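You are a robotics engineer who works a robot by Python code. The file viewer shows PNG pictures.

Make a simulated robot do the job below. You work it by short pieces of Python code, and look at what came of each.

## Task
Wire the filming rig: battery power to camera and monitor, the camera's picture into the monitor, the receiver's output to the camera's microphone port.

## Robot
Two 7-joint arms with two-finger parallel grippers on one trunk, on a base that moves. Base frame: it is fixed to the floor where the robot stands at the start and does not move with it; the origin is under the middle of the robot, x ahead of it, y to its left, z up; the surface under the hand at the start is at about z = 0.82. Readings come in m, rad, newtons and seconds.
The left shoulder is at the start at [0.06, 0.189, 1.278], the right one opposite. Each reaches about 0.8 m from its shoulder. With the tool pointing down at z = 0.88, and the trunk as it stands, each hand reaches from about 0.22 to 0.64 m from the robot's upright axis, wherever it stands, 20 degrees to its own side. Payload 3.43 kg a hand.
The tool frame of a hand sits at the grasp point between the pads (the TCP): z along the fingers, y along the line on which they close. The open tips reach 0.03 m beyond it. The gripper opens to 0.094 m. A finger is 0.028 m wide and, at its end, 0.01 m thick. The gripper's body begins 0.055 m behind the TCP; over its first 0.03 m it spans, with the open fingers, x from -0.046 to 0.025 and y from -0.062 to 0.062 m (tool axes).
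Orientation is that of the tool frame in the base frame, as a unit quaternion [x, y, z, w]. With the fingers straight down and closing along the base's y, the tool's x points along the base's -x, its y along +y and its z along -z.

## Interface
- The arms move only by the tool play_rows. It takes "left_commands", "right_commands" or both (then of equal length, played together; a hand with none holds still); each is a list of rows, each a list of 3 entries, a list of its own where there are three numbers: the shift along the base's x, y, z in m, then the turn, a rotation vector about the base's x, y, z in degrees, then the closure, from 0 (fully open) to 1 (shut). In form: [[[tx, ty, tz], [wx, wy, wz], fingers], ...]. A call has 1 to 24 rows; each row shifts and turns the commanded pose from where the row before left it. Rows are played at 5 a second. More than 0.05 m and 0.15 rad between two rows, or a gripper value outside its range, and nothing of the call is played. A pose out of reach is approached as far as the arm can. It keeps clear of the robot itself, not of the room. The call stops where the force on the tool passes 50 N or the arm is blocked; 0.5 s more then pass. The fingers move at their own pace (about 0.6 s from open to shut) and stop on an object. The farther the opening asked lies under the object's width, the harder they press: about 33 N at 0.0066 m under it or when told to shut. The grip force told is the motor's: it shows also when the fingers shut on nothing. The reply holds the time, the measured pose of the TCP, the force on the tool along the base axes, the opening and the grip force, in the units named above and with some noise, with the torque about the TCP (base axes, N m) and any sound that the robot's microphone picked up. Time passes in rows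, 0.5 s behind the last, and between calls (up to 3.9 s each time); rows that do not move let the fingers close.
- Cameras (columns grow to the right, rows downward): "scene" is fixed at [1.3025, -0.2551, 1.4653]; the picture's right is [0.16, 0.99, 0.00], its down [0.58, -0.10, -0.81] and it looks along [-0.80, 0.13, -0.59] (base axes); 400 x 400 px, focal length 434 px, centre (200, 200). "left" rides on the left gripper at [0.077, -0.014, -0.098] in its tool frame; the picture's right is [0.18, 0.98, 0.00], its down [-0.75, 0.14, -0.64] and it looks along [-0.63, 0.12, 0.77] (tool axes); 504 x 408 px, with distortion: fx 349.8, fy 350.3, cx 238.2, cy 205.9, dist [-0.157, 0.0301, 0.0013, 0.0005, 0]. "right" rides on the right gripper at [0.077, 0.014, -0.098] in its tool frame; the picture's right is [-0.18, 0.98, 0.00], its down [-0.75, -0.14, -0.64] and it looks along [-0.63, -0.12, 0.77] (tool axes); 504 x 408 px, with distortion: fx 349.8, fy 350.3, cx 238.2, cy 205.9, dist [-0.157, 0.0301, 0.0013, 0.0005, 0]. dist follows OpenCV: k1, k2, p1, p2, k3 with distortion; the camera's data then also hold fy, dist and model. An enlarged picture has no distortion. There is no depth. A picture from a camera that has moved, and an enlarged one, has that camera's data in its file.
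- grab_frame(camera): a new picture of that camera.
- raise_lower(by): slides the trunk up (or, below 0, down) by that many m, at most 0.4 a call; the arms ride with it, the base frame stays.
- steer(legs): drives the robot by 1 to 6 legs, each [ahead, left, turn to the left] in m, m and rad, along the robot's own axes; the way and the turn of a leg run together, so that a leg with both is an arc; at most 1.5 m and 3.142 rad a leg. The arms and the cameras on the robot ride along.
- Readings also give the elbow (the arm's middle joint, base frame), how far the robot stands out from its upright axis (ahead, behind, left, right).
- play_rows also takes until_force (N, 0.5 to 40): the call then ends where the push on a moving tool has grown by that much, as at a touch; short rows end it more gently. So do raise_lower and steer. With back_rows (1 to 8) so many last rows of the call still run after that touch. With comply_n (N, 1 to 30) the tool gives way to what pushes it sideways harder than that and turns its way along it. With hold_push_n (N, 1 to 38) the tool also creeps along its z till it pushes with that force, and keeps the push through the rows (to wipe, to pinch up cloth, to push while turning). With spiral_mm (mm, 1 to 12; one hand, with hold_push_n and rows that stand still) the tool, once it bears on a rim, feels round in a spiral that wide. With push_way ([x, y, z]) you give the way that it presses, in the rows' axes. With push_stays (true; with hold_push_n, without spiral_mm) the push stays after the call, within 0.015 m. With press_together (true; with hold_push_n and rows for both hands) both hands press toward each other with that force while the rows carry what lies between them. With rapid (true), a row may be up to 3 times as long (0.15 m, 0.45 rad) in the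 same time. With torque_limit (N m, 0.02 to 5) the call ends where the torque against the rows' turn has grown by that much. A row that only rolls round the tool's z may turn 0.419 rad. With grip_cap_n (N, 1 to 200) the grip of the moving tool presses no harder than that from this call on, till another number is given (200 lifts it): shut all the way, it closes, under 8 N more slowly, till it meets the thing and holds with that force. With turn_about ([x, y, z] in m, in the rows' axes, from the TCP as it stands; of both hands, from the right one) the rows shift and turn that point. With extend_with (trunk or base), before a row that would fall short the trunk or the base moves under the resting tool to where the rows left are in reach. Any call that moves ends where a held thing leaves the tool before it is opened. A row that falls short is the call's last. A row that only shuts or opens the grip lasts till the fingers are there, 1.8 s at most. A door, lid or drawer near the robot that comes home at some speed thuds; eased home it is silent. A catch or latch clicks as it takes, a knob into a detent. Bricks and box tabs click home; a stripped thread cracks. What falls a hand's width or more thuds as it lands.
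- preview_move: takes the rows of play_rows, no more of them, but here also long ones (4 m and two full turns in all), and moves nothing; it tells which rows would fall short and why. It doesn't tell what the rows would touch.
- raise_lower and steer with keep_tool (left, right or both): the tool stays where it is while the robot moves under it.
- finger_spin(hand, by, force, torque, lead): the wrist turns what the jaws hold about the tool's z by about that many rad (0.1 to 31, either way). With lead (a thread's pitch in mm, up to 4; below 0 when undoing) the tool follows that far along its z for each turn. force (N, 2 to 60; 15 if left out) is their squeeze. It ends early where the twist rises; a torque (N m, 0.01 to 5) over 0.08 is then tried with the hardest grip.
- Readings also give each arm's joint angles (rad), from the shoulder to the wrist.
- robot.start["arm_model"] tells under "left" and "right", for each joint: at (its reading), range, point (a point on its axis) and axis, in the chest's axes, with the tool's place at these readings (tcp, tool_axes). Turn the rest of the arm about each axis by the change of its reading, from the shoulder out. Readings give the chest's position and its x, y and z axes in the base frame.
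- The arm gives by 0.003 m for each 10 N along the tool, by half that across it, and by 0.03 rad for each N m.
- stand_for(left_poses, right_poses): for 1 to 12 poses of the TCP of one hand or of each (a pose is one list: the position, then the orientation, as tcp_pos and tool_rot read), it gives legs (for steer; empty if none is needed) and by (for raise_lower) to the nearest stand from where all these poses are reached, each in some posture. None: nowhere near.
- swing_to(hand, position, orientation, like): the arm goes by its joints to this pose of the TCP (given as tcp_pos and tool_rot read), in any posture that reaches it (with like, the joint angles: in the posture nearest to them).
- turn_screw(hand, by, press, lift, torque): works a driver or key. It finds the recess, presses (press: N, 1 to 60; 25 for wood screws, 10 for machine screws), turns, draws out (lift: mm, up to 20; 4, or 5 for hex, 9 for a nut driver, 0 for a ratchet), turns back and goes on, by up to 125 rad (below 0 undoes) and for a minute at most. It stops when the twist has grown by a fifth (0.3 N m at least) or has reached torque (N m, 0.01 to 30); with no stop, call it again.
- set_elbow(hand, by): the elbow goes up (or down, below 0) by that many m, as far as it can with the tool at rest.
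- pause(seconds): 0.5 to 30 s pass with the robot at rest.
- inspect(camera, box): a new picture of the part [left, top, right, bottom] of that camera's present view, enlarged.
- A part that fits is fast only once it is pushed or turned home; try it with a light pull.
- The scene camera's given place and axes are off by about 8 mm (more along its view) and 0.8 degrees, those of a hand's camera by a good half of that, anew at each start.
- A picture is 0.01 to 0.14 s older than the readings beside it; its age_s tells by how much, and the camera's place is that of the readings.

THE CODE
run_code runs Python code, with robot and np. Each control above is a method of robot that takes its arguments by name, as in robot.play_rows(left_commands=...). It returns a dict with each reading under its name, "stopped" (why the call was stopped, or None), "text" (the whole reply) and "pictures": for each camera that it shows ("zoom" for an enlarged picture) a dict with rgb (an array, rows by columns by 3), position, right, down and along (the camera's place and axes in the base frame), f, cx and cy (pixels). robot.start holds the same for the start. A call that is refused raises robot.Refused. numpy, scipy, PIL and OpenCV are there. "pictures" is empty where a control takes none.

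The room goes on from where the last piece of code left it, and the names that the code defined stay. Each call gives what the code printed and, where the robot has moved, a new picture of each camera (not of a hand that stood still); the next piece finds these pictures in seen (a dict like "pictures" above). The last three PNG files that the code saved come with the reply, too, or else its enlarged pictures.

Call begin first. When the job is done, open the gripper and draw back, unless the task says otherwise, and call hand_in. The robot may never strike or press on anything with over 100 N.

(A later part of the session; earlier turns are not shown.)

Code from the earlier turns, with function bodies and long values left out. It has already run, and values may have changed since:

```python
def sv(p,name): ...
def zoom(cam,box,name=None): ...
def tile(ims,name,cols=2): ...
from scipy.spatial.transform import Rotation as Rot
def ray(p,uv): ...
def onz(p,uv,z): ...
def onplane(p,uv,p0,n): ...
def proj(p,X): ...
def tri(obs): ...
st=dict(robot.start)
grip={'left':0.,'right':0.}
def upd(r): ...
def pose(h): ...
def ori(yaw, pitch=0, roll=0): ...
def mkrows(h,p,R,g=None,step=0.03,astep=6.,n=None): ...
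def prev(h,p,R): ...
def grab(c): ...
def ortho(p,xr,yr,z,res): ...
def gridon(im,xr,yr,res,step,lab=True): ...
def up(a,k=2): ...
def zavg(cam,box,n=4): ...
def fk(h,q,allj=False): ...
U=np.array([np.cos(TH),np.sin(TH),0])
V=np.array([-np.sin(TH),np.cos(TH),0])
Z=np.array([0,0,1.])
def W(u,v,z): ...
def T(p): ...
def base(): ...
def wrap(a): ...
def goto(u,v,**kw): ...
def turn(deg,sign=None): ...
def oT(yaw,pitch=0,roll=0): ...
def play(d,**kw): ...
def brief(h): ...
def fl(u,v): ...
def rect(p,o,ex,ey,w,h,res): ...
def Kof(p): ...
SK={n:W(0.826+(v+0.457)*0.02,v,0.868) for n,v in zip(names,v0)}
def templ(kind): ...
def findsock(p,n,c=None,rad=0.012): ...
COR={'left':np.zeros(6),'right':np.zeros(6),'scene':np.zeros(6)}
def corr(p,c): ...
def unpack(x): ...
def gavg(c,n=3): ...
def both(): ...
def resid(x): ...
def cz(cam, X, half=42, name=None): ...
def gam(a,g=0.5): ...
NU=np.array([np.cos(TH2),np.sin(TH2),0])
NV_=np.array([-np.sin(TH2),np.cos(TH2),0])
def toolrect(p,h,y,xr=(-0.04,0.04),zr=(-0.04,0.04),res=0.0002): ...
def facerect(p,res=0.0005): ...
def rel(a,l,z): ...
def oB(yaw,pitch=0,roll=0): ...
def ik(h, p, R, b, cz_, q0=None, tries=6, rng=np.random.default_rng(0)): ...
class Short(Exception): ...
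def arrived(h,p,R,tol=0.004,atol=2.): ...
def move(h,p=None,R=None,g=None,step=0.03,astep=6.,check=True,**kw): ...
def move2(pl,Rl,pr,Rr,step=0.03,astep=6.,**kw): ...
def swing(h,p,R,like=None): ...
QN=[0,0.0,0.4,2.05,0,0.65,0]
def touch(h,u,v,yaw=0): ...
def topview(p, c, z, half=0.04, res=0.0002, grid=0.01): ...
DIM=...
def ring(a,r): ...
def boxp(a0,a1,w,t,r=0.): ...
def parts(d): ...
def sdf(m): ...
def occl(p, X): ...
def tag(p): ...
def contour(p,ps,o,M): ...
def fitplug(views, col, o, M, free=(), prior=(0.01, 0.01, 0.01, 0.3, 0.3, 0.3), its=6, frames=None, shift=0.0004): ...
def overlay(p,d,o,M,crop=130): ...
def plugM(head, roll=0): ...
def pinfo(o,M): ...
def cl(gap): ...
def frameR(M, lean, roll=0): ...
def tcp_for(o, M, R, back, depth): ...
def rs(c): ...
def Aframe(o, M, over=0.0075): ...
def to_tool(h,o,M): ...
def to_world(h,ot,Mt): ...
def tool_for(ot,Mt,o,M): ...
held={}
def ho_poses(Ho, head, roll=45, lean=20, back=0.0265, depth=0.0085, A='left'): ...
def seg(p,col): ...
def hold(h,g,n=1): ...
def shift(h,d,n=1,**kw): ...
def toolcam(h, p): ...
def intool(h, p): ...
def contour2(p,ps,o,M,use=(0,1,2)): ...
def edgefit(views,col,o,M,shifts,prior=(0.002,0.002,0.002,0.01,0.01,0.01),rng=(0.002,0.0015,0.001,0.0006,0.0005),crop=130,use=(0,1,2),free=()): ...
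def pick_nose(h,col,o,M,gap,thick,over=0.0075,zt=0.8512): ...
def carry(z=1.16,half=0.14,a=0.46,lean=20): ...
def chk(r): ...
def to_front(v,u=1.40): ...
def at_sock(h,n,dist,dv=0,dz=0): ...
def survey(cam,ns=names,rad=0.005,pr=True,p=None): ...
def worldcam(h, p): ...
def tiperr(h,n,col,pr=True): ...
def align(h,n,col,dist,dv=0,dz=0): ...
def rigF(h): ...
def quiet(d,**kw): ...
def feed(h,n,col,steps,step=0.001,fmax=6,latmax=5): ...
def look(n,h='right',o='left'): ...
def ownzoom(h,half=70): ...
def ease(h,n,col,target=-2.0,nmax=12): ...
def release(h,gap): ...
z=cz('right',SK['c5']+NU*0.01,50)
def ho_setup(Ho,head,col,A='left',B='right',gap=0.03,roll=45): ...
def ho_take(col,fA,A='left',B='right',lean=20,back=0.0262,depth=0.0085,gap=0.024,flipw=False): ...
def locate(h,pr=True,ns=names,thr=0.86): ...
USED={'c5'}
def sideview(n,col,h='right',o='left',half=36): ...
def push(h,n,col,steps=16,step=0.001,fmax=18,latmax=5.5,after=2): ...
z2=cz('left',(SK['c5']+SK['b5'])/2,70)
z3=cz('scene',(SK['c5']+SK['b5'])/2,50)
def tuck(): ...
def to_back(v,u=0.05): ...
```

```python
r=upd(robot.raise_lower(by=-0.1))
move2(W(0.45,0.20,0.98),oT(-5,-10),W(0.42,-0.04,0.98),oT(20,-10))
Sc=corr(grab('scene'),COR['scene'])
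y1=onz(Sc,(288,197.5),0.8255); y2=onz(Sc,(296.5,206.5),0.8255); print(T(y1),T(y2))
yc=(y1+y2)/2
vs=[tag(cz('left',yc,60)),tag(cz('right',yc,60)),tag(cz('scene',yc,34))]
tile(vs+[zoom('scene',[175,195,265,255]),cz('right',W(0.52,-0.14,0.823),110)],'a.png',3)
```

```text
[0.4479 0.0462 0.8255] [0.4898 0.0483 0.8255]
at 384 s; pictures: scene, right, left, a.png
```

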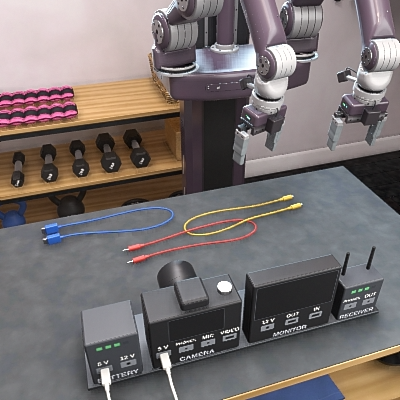

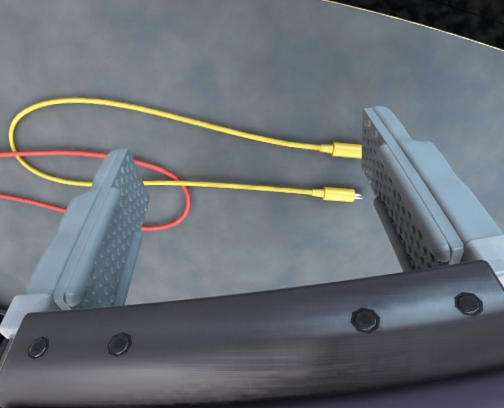

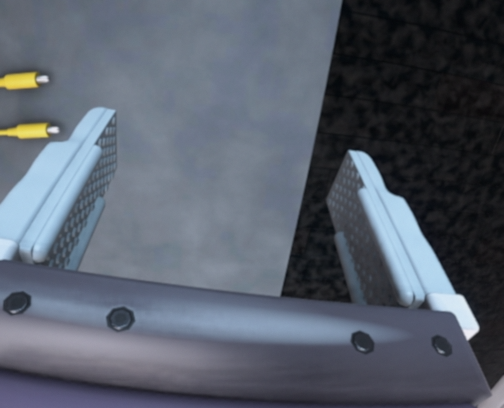

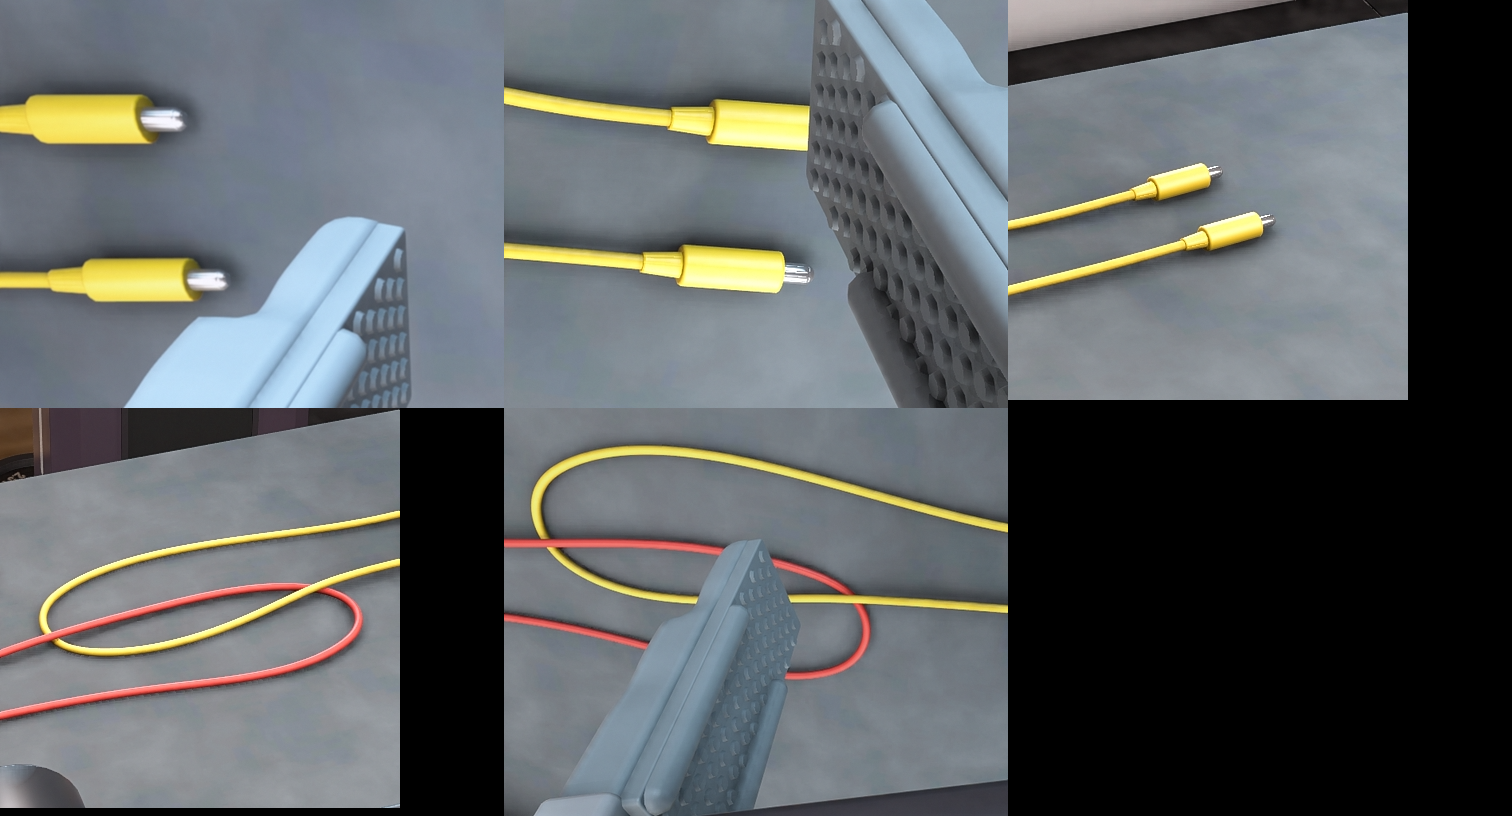

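```python
TABC=(0.01,0.01,0.0002,0.001,0.01,0.3)
yf=fitplug(vs,'yellow',y2+V*0.011+U*0,plugM(95),free=('L','W','r1','r2','rl'),shift=0.001,prior=TABC); pinfo(*yf[:2])
DIM['yellow']=yf[2]
yn=fitplug([vs[0],vs[2]],'yellow',y1+V*0.011,plugM(95),shift=0.001,prior=TABC); pinfo(*yn[:2])
tile(yf[3]+yn[3],'a.png',5)
```

```text
fit: pts [65, 120, 66] rms mm 0.17 shifts mm [[0.2, 0.5, -0.0], [-0.4, 0.0, -0.1], [0.1, -0.5, -0.5]] {'L': 0.0264, 'W': 0.0113, 'r1': -0.0037, 'r2': 0.0019, 'rl': 0.0207}
front [0.4846 0.0609 0.8255] head 95.6 pitch 0.1 roll -0.0
fit: pts [90, 66] rms mm 0.15 shifts mm [[-0.1, 0.4, 0.5], [0.1, -0.4, -0.4]] {}
front [0.4449 0.057  0.8255] head 95.8 pitch -0.3 roll 0.0
at 384 s; pictures: a.png
```

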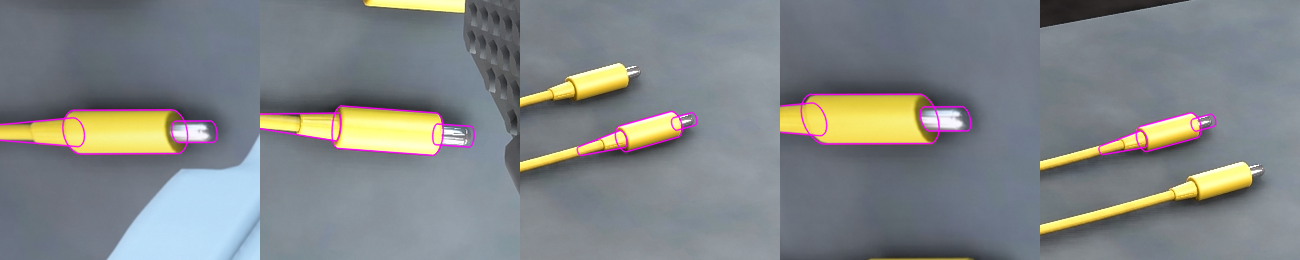

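```python
DIM['yellow'].update(L=0.0256,W=0.011,T=0.011,r1=0.0034,r2=0.0027,rl=0.010,tl=0.009)
yf=fitplug(vs,'yellow',*yf[:2],shift=0.001,prior=TABC); pinfo(*yf[:2])
yn=fitplug([vs[0],vs[2]],'yellow',*yn[:2],shift=0.001,prior=TABC); pinfo(*yn[:2])
def pick_nose(h,col,o,M,gap,thick,over=0.0075,zt=0.8512,scene=True):
    p,R=Aframe(o,M,over); p[2]=zt
    move(h,p+Z*0.028,R,g=cl(gap))
    vs=[tag(cz(h,o-M[:,0]*0.01,70))]+([tag(cz('scene',o,34))] if scene else [])
    pr=(0.003,0.0002,0.003,0.01,0.05,0.01) if abs(M[2,1])>0.7 else (0.003,0.003,0.0002,0.001,0.01,0.05)
    f=fitplug(vs,col,o,M,prior=pr,shift=0.001); pinfo(*f[:2])
    if np.linalg.norm(f[0]-o)>0.004: raise Short('plug not where expected')
    p,R=Aframe(*f[:2],over); p[2]=zt
    r=move(h,p,R,step=0.004,until_force=4); brief(h)
    quiet({h:[[[0,0,0],[0,0,0],cl(thick+0.006)]]}); quiet({h:[[[0,0,0],[0,0,0],1.0]]*2}); brief(h)
    ot,Mt=to_tool(h,f[0],f[1]); ot[1]=0
    a=np.array([Mt[0,0],0,Mt[2,0]]); a/=np.linalg.norm(a)
    Mt=Rot.align_vectors([a],[Mt[:,0]])[0].as_matrix()@Mt
    held[h]=(ot,Mt); print(ot)
    tile([cz(h,o,60),cz('scene',o,34)],'a.png',2)
move('right',W(0.42,-0.20,1.03),oT(10,10),g=cl(0.03))
p,R=Aframe(*yf[:2]); move('left',p+Z*0.12,R,g=cl(0.026))
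pick_nose('left','yellow',*yf[:2],0.026,0.011,over=0.008,zt=0.851)
```

```text
fit: pts [39, 93, 52] rms mm 0.18 shifts mm [[0.1, 0.2, 0.1], [-0.5, -0.3, 0.6], [0.4, 0.1, -0.5]] {}
front [0.4845 0.0599 0.8255] head 95.8 pitch -0.0 roll -0.0
fit: pts [89, 48] rms mm 0.19 shifts mm [[-0.2, 0.4, 1.0], [0.2, -0.4, -0.6]] {}
front [0.4448 0.0569 0.8255] head 96.3 pitch -0.5 roll 0.0
fit: pts [153, 52] rms mm 0.16 shifts mm [[0.1, 0.1, 2.2], [-0.0, -0.1, -0.1]] {}
front [0.4855 0.0596 0.8256] head 95.8 pitch 0.0 roll 0.0
left uvz [0.4858 0.0626 0.8499] z [ 0.001 -0.001 -1.   ] x [ 0.103 -0.995  0.002] F [-0.2  0.1  0.4] gap 0.0256 gf 0.0 q [-0.39  0.88  0.47  1.24  0.    0.55  2.07]
left uvz [0.4863 0.0611 0.8499] z [ 0.  0. -1.] x [ 0.103 -0.995  0.   ] F [0.1 1.3 1. ] gap 0.01 gf 33.5 q [-0.39  0.89  0.46  1.23  0.    0.56  2.07]
[0.0014 0.     0.0243]
at 396 s; pictures: scene, right, left, a.png
```

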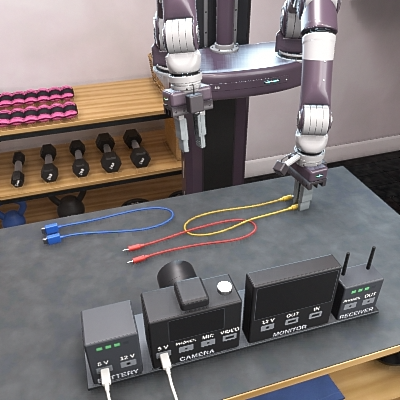

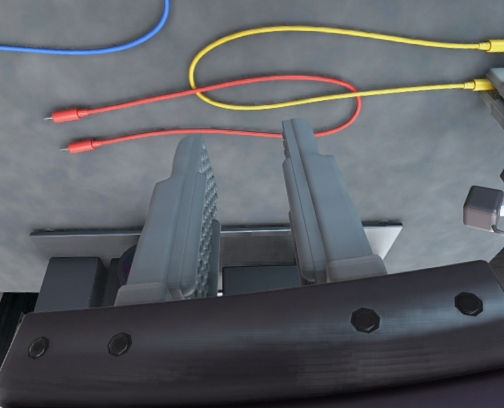

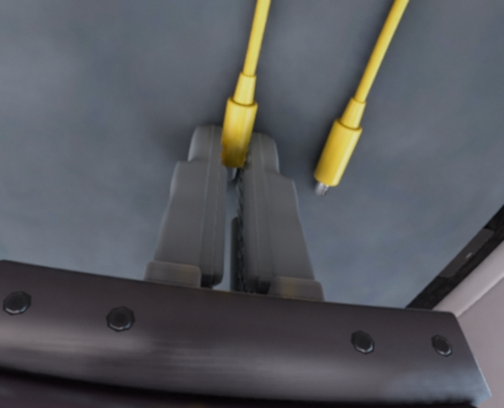

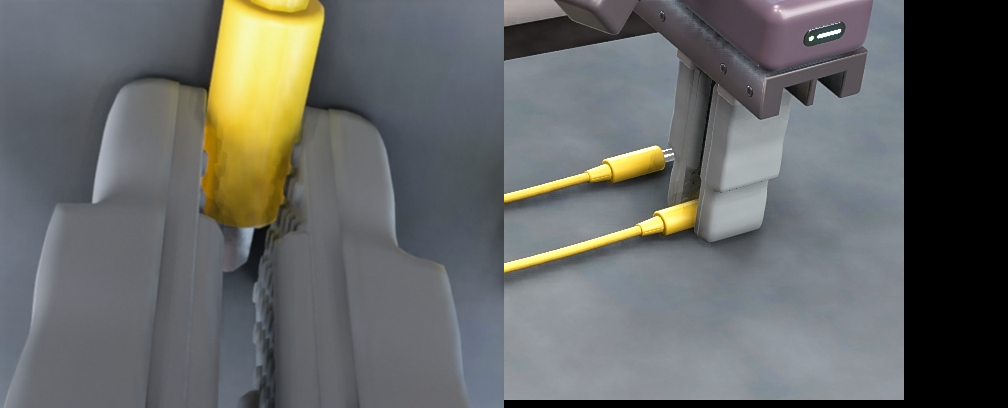

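```python
def nose_est(h,col,zt=None):
    ot,Mt=held[h]; ot=ot.copy()
    if zt is not None: ot[2]=zt
    z=ownzoom(h); pr=(0.004,0.0005,0.001,0.003,0.003,0.01) if abs(Mt[2,1])>0.7 else (0.004,0.001,0.0005,0.003,0.01,0.003)
    f=edgefit([z],col,ot,Mt,[1e-5],crop=150,prior=pr,use=(0,1),rng=(0.003,0.002,0.001,0.0006,0.0005)); print(f[0]); return f
f=nose_est('left','yellow',0.0248)
d=0.006-f[0][0]; print(d)
quiet({'left':[[[0,0,0],[0,0,0],cl(0.018)]]*2})
shift('left',-pose('left')[1].as_matrix()[:,0]*d+Z*0.0005)
quiet({'left':[[[0,0,0],[0,0,0],1.0]]*2}); brief('left')
held['left']=(np.array([0.006,0,0.0253]),held['left'][1]); f2=nose_est('left','yellow')
tile([up(f[3][0]),up(f2[3][0])],'a.png',2)
```

```text
edge pts [133] d mm [-0.5  0.2  0. ] rot deg [-0.  -0.   0.1] shifts [[0.0, 0.0, -0.0]]
[0.0019 0.0002 0.0248]
0.004133797646931659
left uvz [0.4851 0.0665 0.8517] z [-0.003  0.003 -1.   ] x [ 0.102 -0.995 -0.003] F [0.1 0.8 0.7] gap 0.0096 gf 33.2 q [-0.39  0.88  0.47  1.25  0.    0.55  2.06]
edge pts [160] d mm [-1.   0.3  0.2] rot deg [-0.  -0.   0.1] shifts [[0.0, 0.0, -0.0]]
[0.007  0.0003 0.0251]
at 398 s; pictures: scene, left, a.png
```

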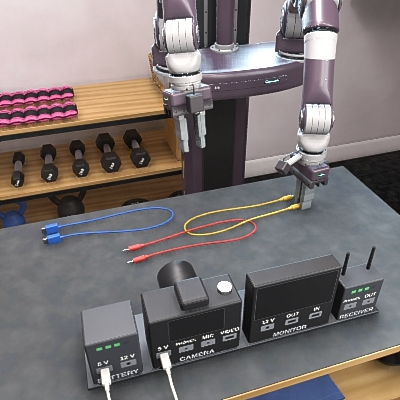

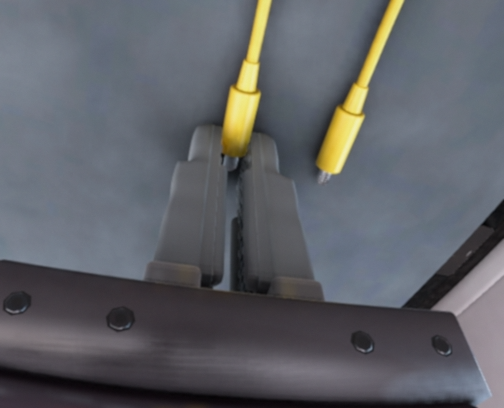

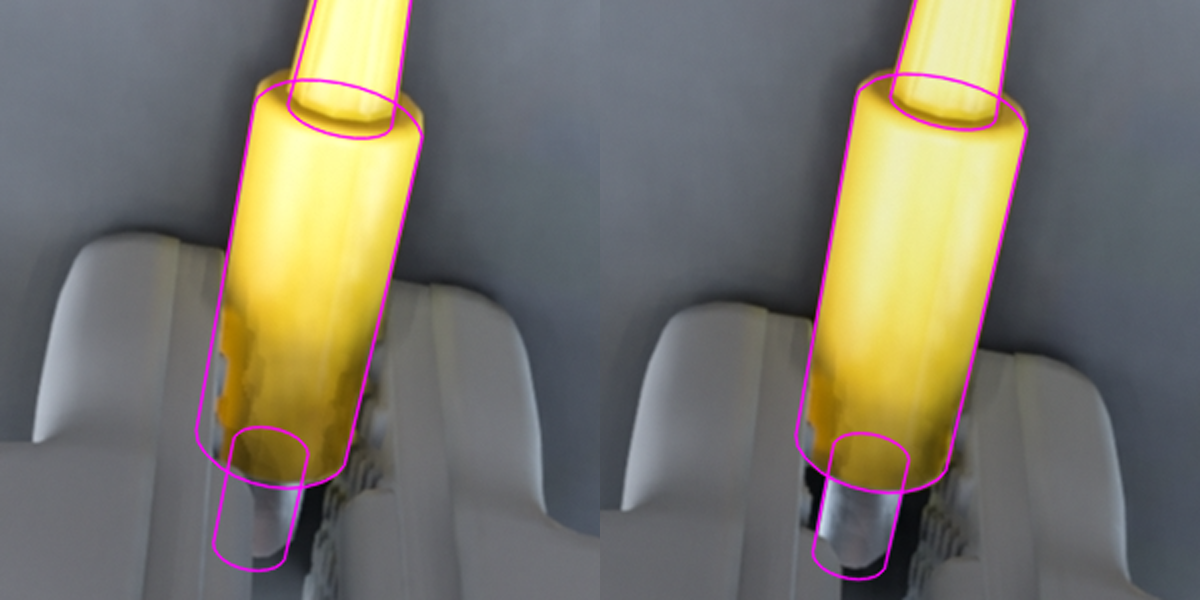

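```python
MA=np.array([[-1,0,0],[0,0,-1],[0,-1,0]],float)
held['left']=(f2[0],MA)
p,R=pose('left')
move('left',p+Z*0.03-V*0.004,R,step=0.01)
move('left',W(0.52,0.055,0.95),oT(55),step=0.02,astep=5)
f,HM=ho_setup(W(0.54,0.05,0.965),15,'yellow')
```

```text
left 0.0 [-0.06  0.58  0.65  1.24  1.2   0.8  -0.61]
right 0.0 [-0.04  0.56  0.65  1.36  1.3   0.85 -1.13]
left uvz [0.5361 0.0647 0.9808] z [ 0.267 -0.641 -0.72 ] x [-0.947 -0.311 -0.075] F [ 0.3 -0.  -0.3] gap 0.0096 gf 33.7 q [-0.1   0.38  0.96  1.12  1.26  0.7  -0.63]
Traceback (most recent call last):
  File "code64", line 7, in <module>
    f,HM=ho_setup(W(0.54,0.05,0.965),15,'yellow')
         ~~~~~~~~^^^^^^^^^^^^^^^^^^^^^^^^^^^^^^^^
  File "code52", line 8, in ho_setup
    move(A,pA,RA,step=0.02,astep=5)
    ~~~~^^^^^^^^^^^^^^^^^^^^^^^^^^^
  File "code21", line 10, in move
    if check and 'until_force' not in kw: arrived(h,p,R)
                                          ~~~~~~~^^^^^^^
  File "code21", line 7, in arrived
    brief(h); raise Short('%s short by %.4f m %.1f deg'%(h,e,a))
              ^^^^^^^^^^^^^^^^^^^^^^^^^^^^^^^^^^^^^^^^^^^^^^^^^^
Short: left short by 0.0074 m 5.5 deg
at 407 s; pictures: scene, right, left
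```

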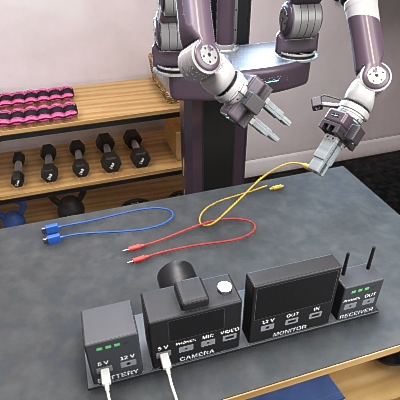

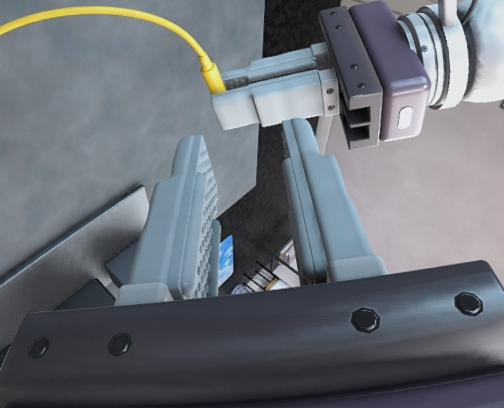

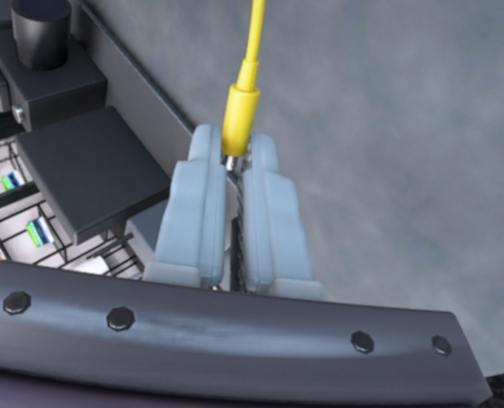

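```python
upd(robot.pause(seconds=0.5)); brief('left')
def ho_finish(Ho,head,col,A='left',B='right',roll=45):
    HM,pA,RA,pB,RB=ho_poses(Ho,head,roll=roll,A=A)
    move(A,pA,RA,step=0.02,astep=5); brief(A)
    move(B,pB-RB.as_matrix()[:,2]*0.04,RB)
    o,M=to_world(A,*held[A])
    vs=[ownzoom(A),intool(A,tag(cz(B,o-M[:,0]*0.015,60)))]
    f=edgefit(vs,col,*held[A],[1e-5,0.0015],crop=150,prior=(0.0015,0.0015,0.0015,0.01,0.01,0.03),use=(0,1)); print(f[0])
    tile([up(a) for a in f[3]],'a.png',2)
    return f,HM
f,HM=ho_finish(W(0.54,0.05,0.965),15,'yellow')
```

```text
left uvz [0.5358 0.0646 0.9808] z [ 0.27  -0.639 -0.721] x [-0.946 -0.314 -0.077] F [ 0.1 -0.5  0.3] gap 0.0096 gf 32.7 q [-0.1   0.38  0.96  1.12  1.26  0.69 -0.63]
left uvz [0.5417 0.07   0.9816] z [ 0.184 -0.68  -0.71 ] x [-0.966 -0.258 -0.003] F [-0.4 -0.6  0.3] gap 0.0096 gf 33.5 q [-0.07  0.48  0.87  1.07  1.16  0.82 -0.55]
edge pts [160, 118] d mm [-0.4 -0.6 -0. ] rot deg [0.  0.3 0.4] shifts [[0.0, -0.0, 0.0], [-0.2, 0.5, -1.2]]
[0.0073 0.0003 0.0257]
at 416 s; pictures: scene, right, left, a.png
```

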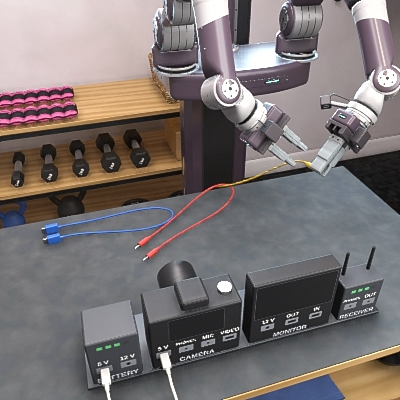

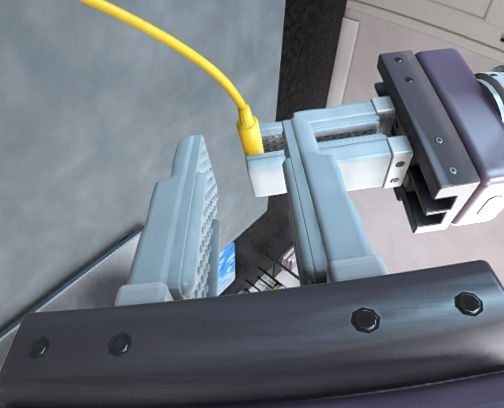

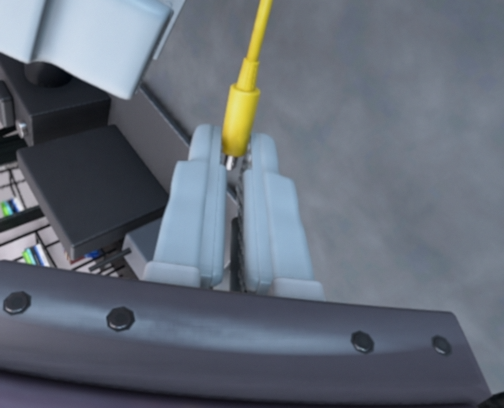

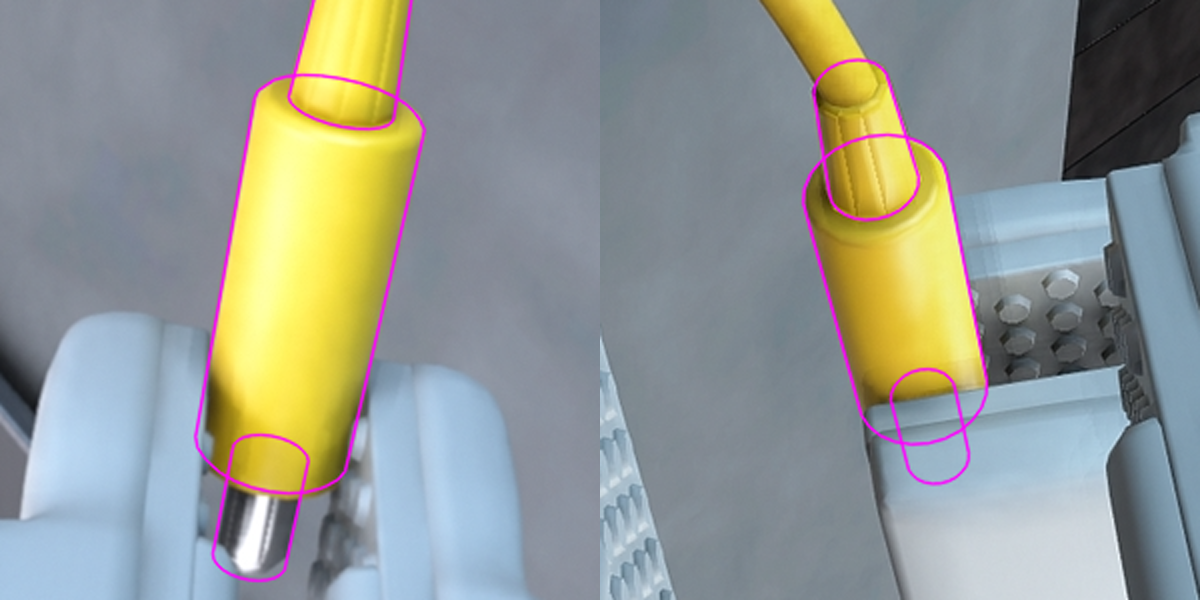

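```python
a=zoom('scene',[120,140,340,280]); b=zoom('scene',[195,160,265,215]); print(a['rgb'].shape)
tile([up(a,1.9),up(b,1.9)],'a.png',2)
Sc=corr(grab('scene'),COR['scene'])
print(T(onz(Sc,(220,185),0.823)),T(onz(Sc,(140,243),0.825)),T(onz(Sc,(150,256),0.825)),T(onz(Sc,(232,186),0.825)))
```

```text
(400, 400, 3)
[ 0.3336 -0.0972  0.823 ] [ 0.5027 -0.3477  0.825 ] [ 0.5518 -0.3354  0.825 ] [ 0.3513 -0.0696  0.825 ]
at 416 s; pictures: a.png
```

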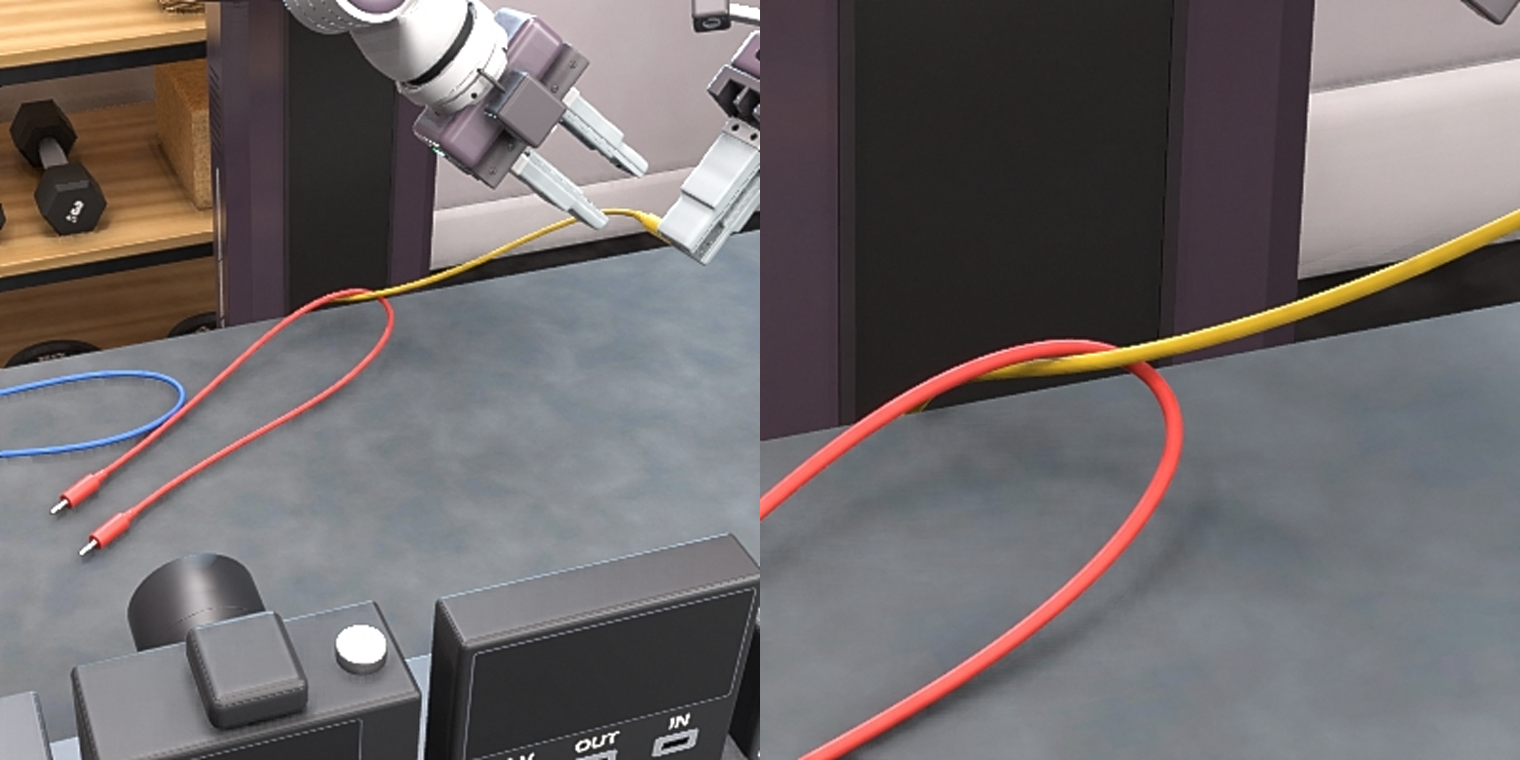

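```python
held['left']=(f[0],MA)
p,R=pose('right'); move('right',p-R.as_matrix()[:,2]*0.08,R)
move('right',W(0.40,-0.17,1.05),oT(10,-5),g=0)
r=move('left',W(0.60,0.13,0.92),oT(45),step=0.012,astep=4,until_force=3); brief('left')
a=zoom('scene',[120,120,400,300]); sv(dict(rgb=up(a,1.9)),'a.png')
```

```text
left uvz [0.6014 0.1282 0.9201] z [ 0.001 -0.004 -1.   ] x [-0.707 -0.708  0.002] F [ 0.9  1.2 -0.2] gap 0.0096 gf 33.7 q [-0.2   1.1   0.17  0.9   0.    0.96  0.99]
at 425 s; pictures: scene, right, left, a.png
```

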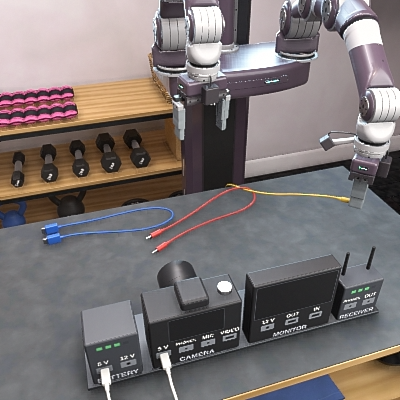

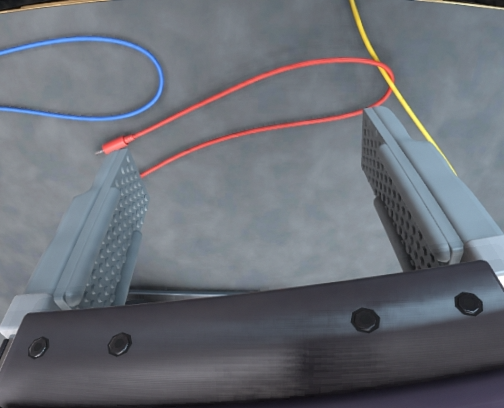

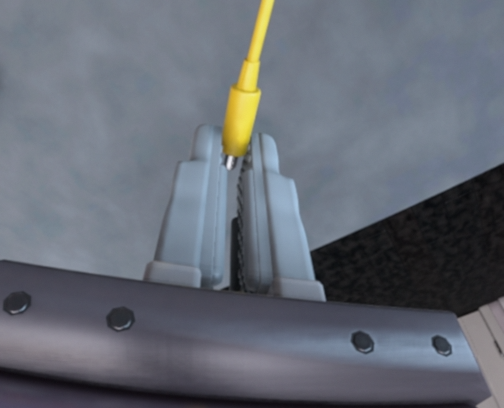

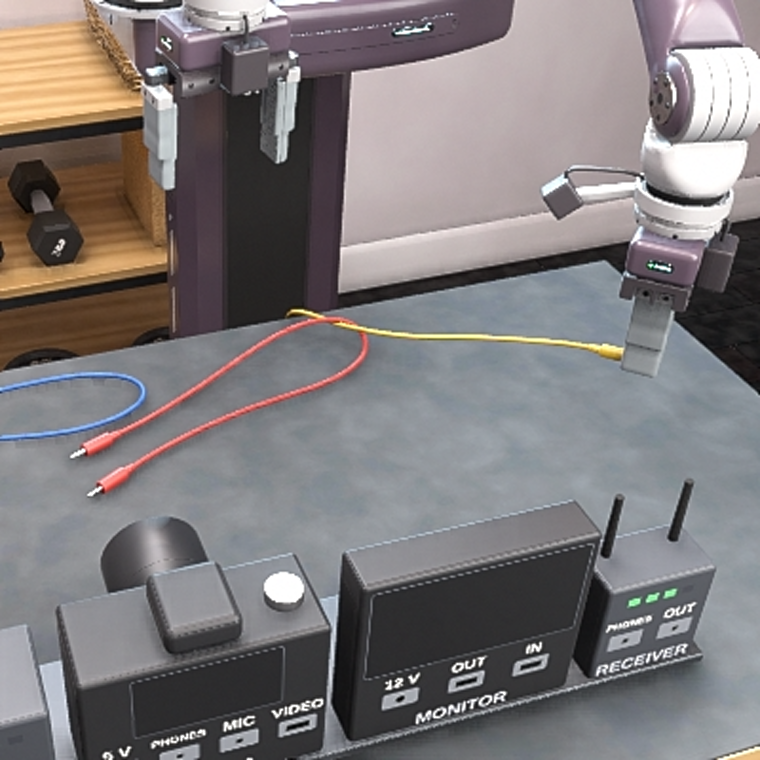

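```python
r=goto(0.06,0.14,until_force=4)
brief('left')
p,R=pose('left')
r=move('left',p+U*0.05+V*0.04-Z*0.01,oT(40,15),step=0.01,astep=4,until_force=3); brief('left')
a=zoom('scene',[120,120,400,300]); sv(dict(rgb=up(a,1.9)),'a.png')
```

```text
base uv [0.0603 0.1369] hd -0.1 stopped None
left uvz [0.6592 0.2146 0.9208] z [ 0.004 -0.005 -1.   ] x [-0.708 -0.706  0.001] F [-0.7 -1.1 -0.3] gap 0.0096 gf 33.2 q [-0.2   1.1   0.17  0.91  0.    0.96  0.99]
left uvz [0.7093 0.2534 0.9116] z [ 0.199  0.168 -0.965] x [-0.739 -0.621 -0.261] F [-0.1  0.3  0.5] gap 0.0096 gf 33.0 q [-0.18  1.18  0.16  0.81 -0.27  0.84  1.06]
at 432 s; pictures: scene, right, left, a.png
```

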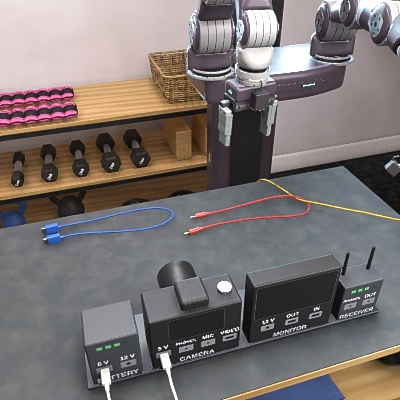

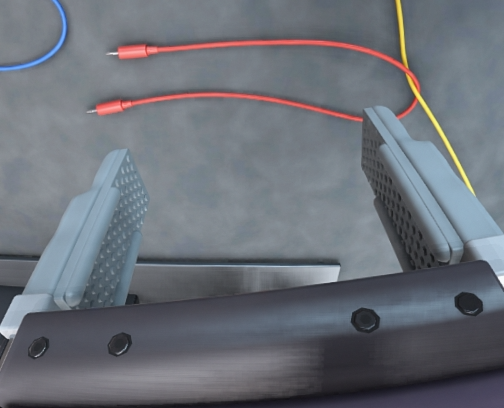

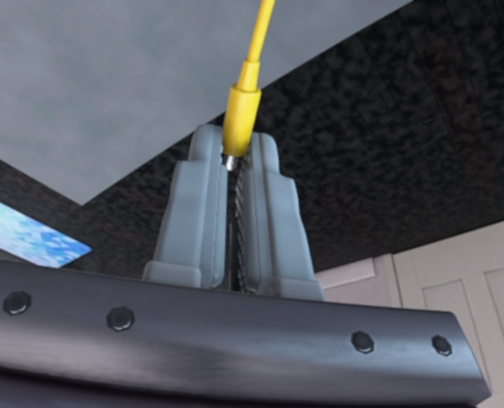

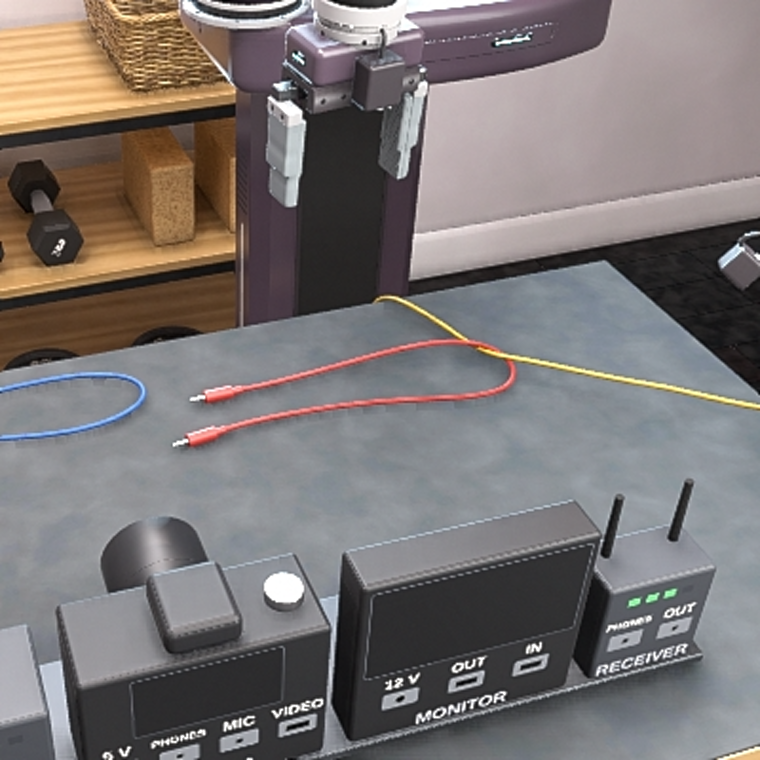

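```python
Sc=corr(grab('scene'),COR['scene'])
r1=onz(Sc,(200,214.5),0.825); r2=onz(Sc,(194,231),0.825); print(T(r1),T(r2))
rc=(r1+r2)/2
vs=[tag(cz('right',rc,60)),tag(cz('scene',rc,34))]
rn=fitplug(vs,'red',r1-V*0.012,plugM(-88),free=('L','W'),shift=0.001,prior=TABC); pinfo(*rn[:2])
rf=fitplug(vs,'red',r2-V*0.012,plugM(-82),free=('L','W'),shift=0.001,prior=TABC); pinfo(*rf[:2])
tile(rn[3]+rf[3],'a.png',4)
```

```text
[ 0.4444 -0.1884  0.825 ] [ 0.5004 -0.2205  0.825 ]
fit: pts [84, 60] rms mm 0.19 shifts mm [[0.0, 0.0, 0.3], [0.0, -0.0, -0.1]] {'L': 0.027, 'W': 0.0113}
front [ 0.4459 -0.2015  0.825 ] head -88.6 pitch 0.4 roll 0.0
fit: pts [76, 58] rms mm 0.16 shifts mm [[-0.1, 0.3, 0.2], [0.1, -0.3, -0.2]] {'L': 0.0266, 'W': 0.0113}
front [ 0.4997 -0.2331  0.825 ] head -81.9 pitch 0.4 roll 0.0
at 432 s; pictures: a.png
```

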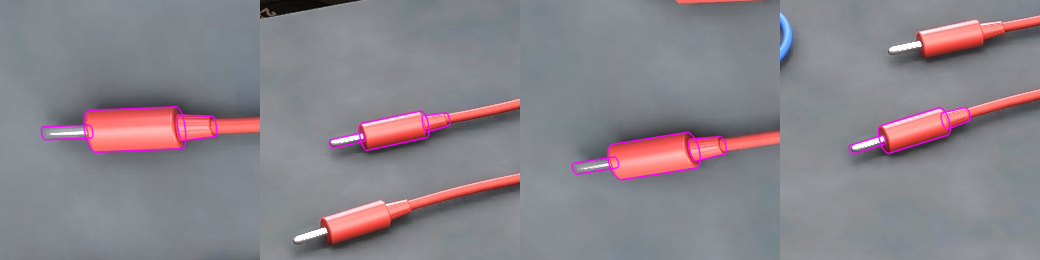

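```python
DIM['red'].update(L=0.026,W=0.011,T=0.011)
c=rn[0]-rn[1][:,0]*0.013; c[2]=0.8515
R=oT(91.4)
print(ik('right',c,R,base(),st['chest position'][2]))
move('right',c+Z*0.10,R,g=cl(0.028)); move('right',c+Z*0.025,R)
move('right',c,R,step=0.005,until_force=4)
quiet({'right':[[[0,0,0],[0,0,0],cl(0.017)]]}); quiet({'right':[[[0,0,0],[0,0,0],1.0]]*2}); brief('right')
r=move('left',W(0.68,0.46,0.93),oT(55,15),step=0.01,astep=4,until_force=3); brief('left')
a=zoom('scene',[150,120,400,290]); sv(dict(rgb=up(a,1.9)),'a.png')
```

```text
(np.float64(0.00022952467232368644), array([ 0.394 ,  0.6537,  0.5928,  1.662 , -0.0005,  0.2341, -1.9911]))
right uvz [ 0.445  -0.1889  0.8502] z [ 0.001  0.001 -1.   ] x [ 0.024 -1.    -0.001] F [ 0.1 -0.  -0.4] gap 0.0096 gf 32.6 q [ 0.39  1.   -0.08  2.09  0.02  0.13 -2.01]
left uvz [0.6815 0.4593 0.9308] z [ 0.151  0.211 -0.966] x [-0.562 -0.785 -0.26 ] F [-0.7 -0.3 -1.5] gap 0.0096 gf 33.2 q [ 0.18  1.02  0.24  0.96 -0.27  0.75  0.96]
at 449 s; pictures: scene, right, left, a.png
```

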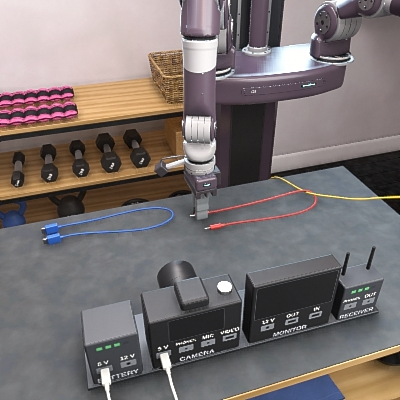

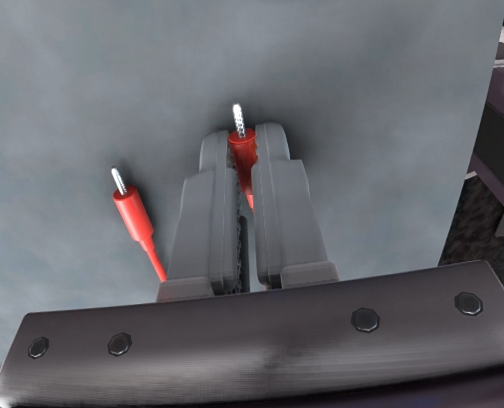

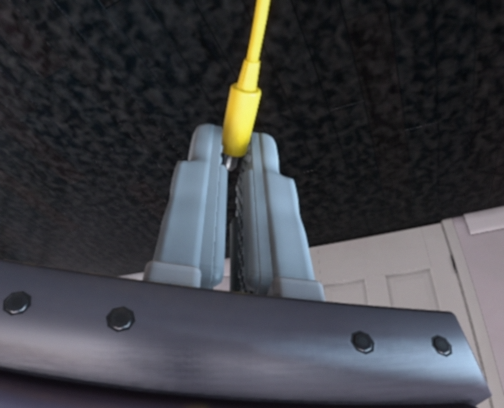

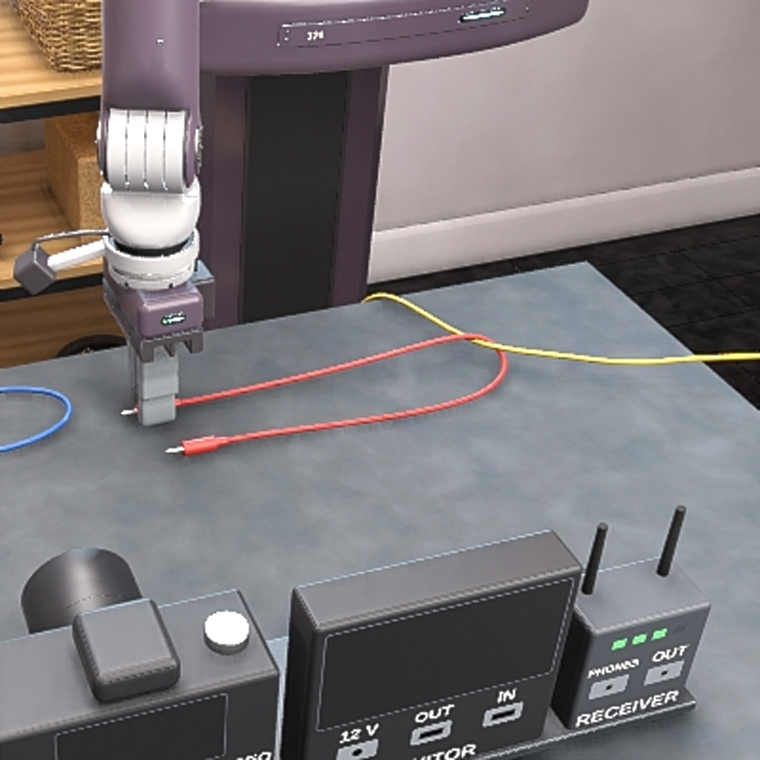

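```python
r=upd(robot.raise_lower(by=0.17,keep_tool='right',until_force=3)); print(r['stopped']); brief('left'); brief('right')
p,R=pose('left')
r=move('left',p+Z*0.08,oT(55,30),step=0.01,astep=4,until_force=3); brief('left')
a=zoom('scene',[190,60,400,250]); sv(dict(rgb=up(a,1.9)),'a.png')
```

```text
the force on the tool changed by as much as was asked; the commanded pose is now the measured one
left uvz [0.6798 0.4586 1.0071] z [ 0.147  0.21  -0.967] x [-0.556 -0.791 -0.256] F [-0.5  0.2  0. ] gap 0.0096 gf 33.3 q [ 0.18  1.03  0.18  1.   -0.27  0.74  0.97]
right uvz [ 0.4443 -0.1881  0.8515] z [ 0.001 -0.001 -1.   ] x [ 0.024 -1.     0.002] F [-0.6 -0.5  0.7] gap 0.0096 gf 32.5 q [ 0.39  1.22 -0.05  1.94  0.09  0.02 -2.08]
left uvz [0.6789 0.4604 1.0885] z [ 0.288  0.414 -0.864] x [-0.493 -0.709 -0.504] F [ 0.5 -1.1 -0.3] gap 0.0096 gf 33.2 q [ 0.11  0.76  0.29  1.18 -0.67  0.66  1.35]
at 459 s; pictures: scene, left, a.png
```

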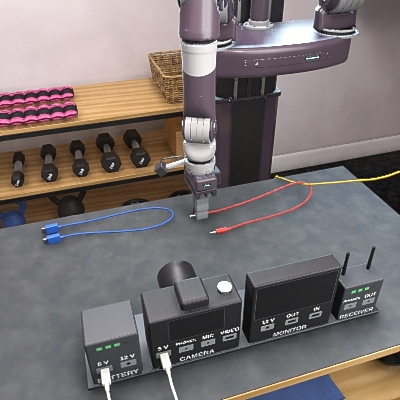

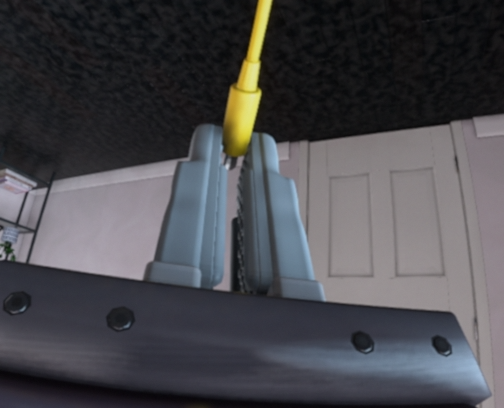

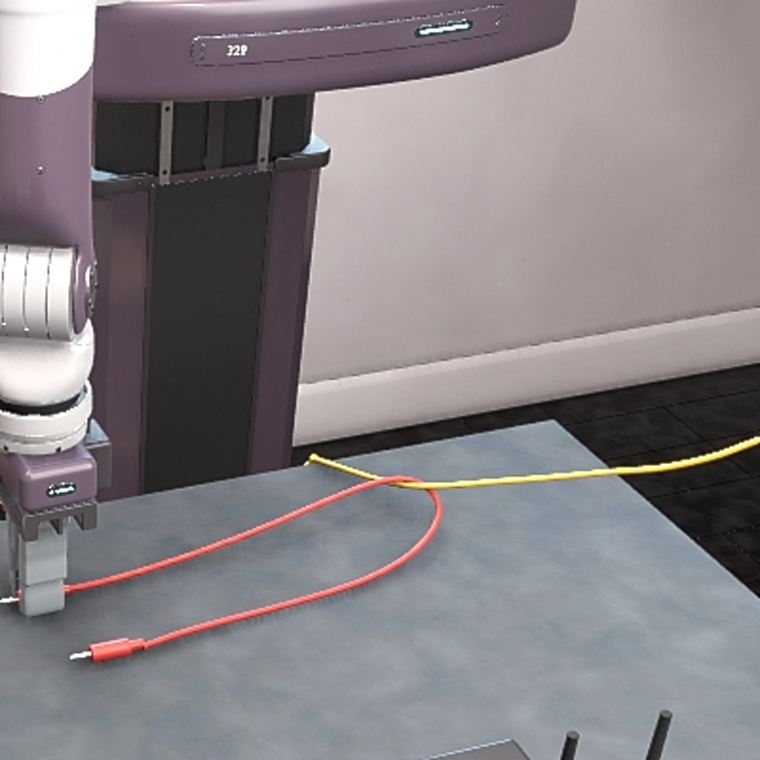

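```python
r=move('left',W(0.76,0.47,1.13),oT(50,45),step=0.008,astep=3,until_force=4); brief('left')
a=zoom('scene',[220,110,400,250]); sv(dict(rgb=up(a,1.9)),'a.png')
```

```text
left uvz [0.7604 0.469  1.1295] z [ 0.453  0.541 -0.709] x [-0.459 -0.54  -0.706] F [ 0.4 -0.2  0.4] gap 0.0096 gf 32.6 q [ 0.07  0.95  0.2   0.89 -0.89  0.72  1.39]
at 464 s; pictures: scene, left, a.png
```

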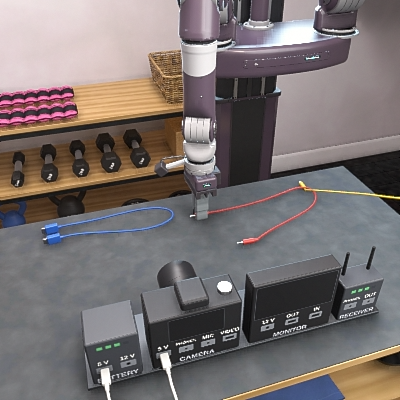

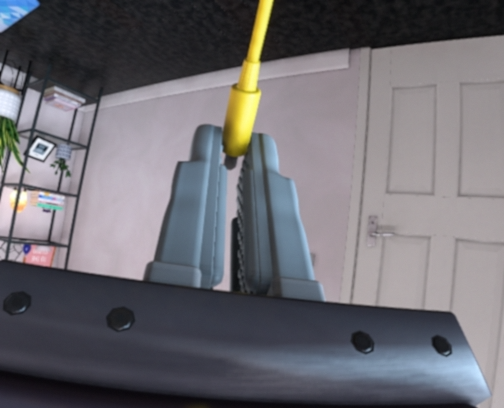

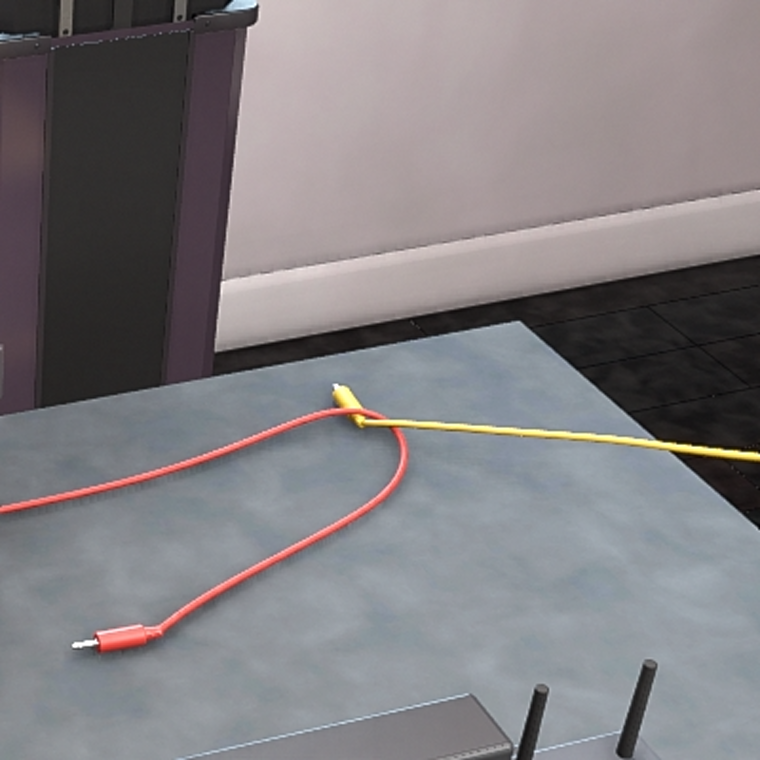

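```python
r=move('left',W(0.80,0.50,1.16),oT(45,55),step=0.006,astep=3,until_force=4); brief('left')
a=zoom('scene',[220,110,400,250]); sv(dict(rgb=up(a,1.9)),'a.png')
```

```text
left uvz [0.8027 0.4995 1.1597] z [ 0.583  0.575 -0.574] x [-0.404 -0.408 -0.819] F [-0.2  0.   0. ] gap 0.0096 gf 33.1 q [ 0.11  1.03  0.17  0.75 -1.06  0.63  1.4 ]
at 467 s; pictures: scene, left, a.png
```

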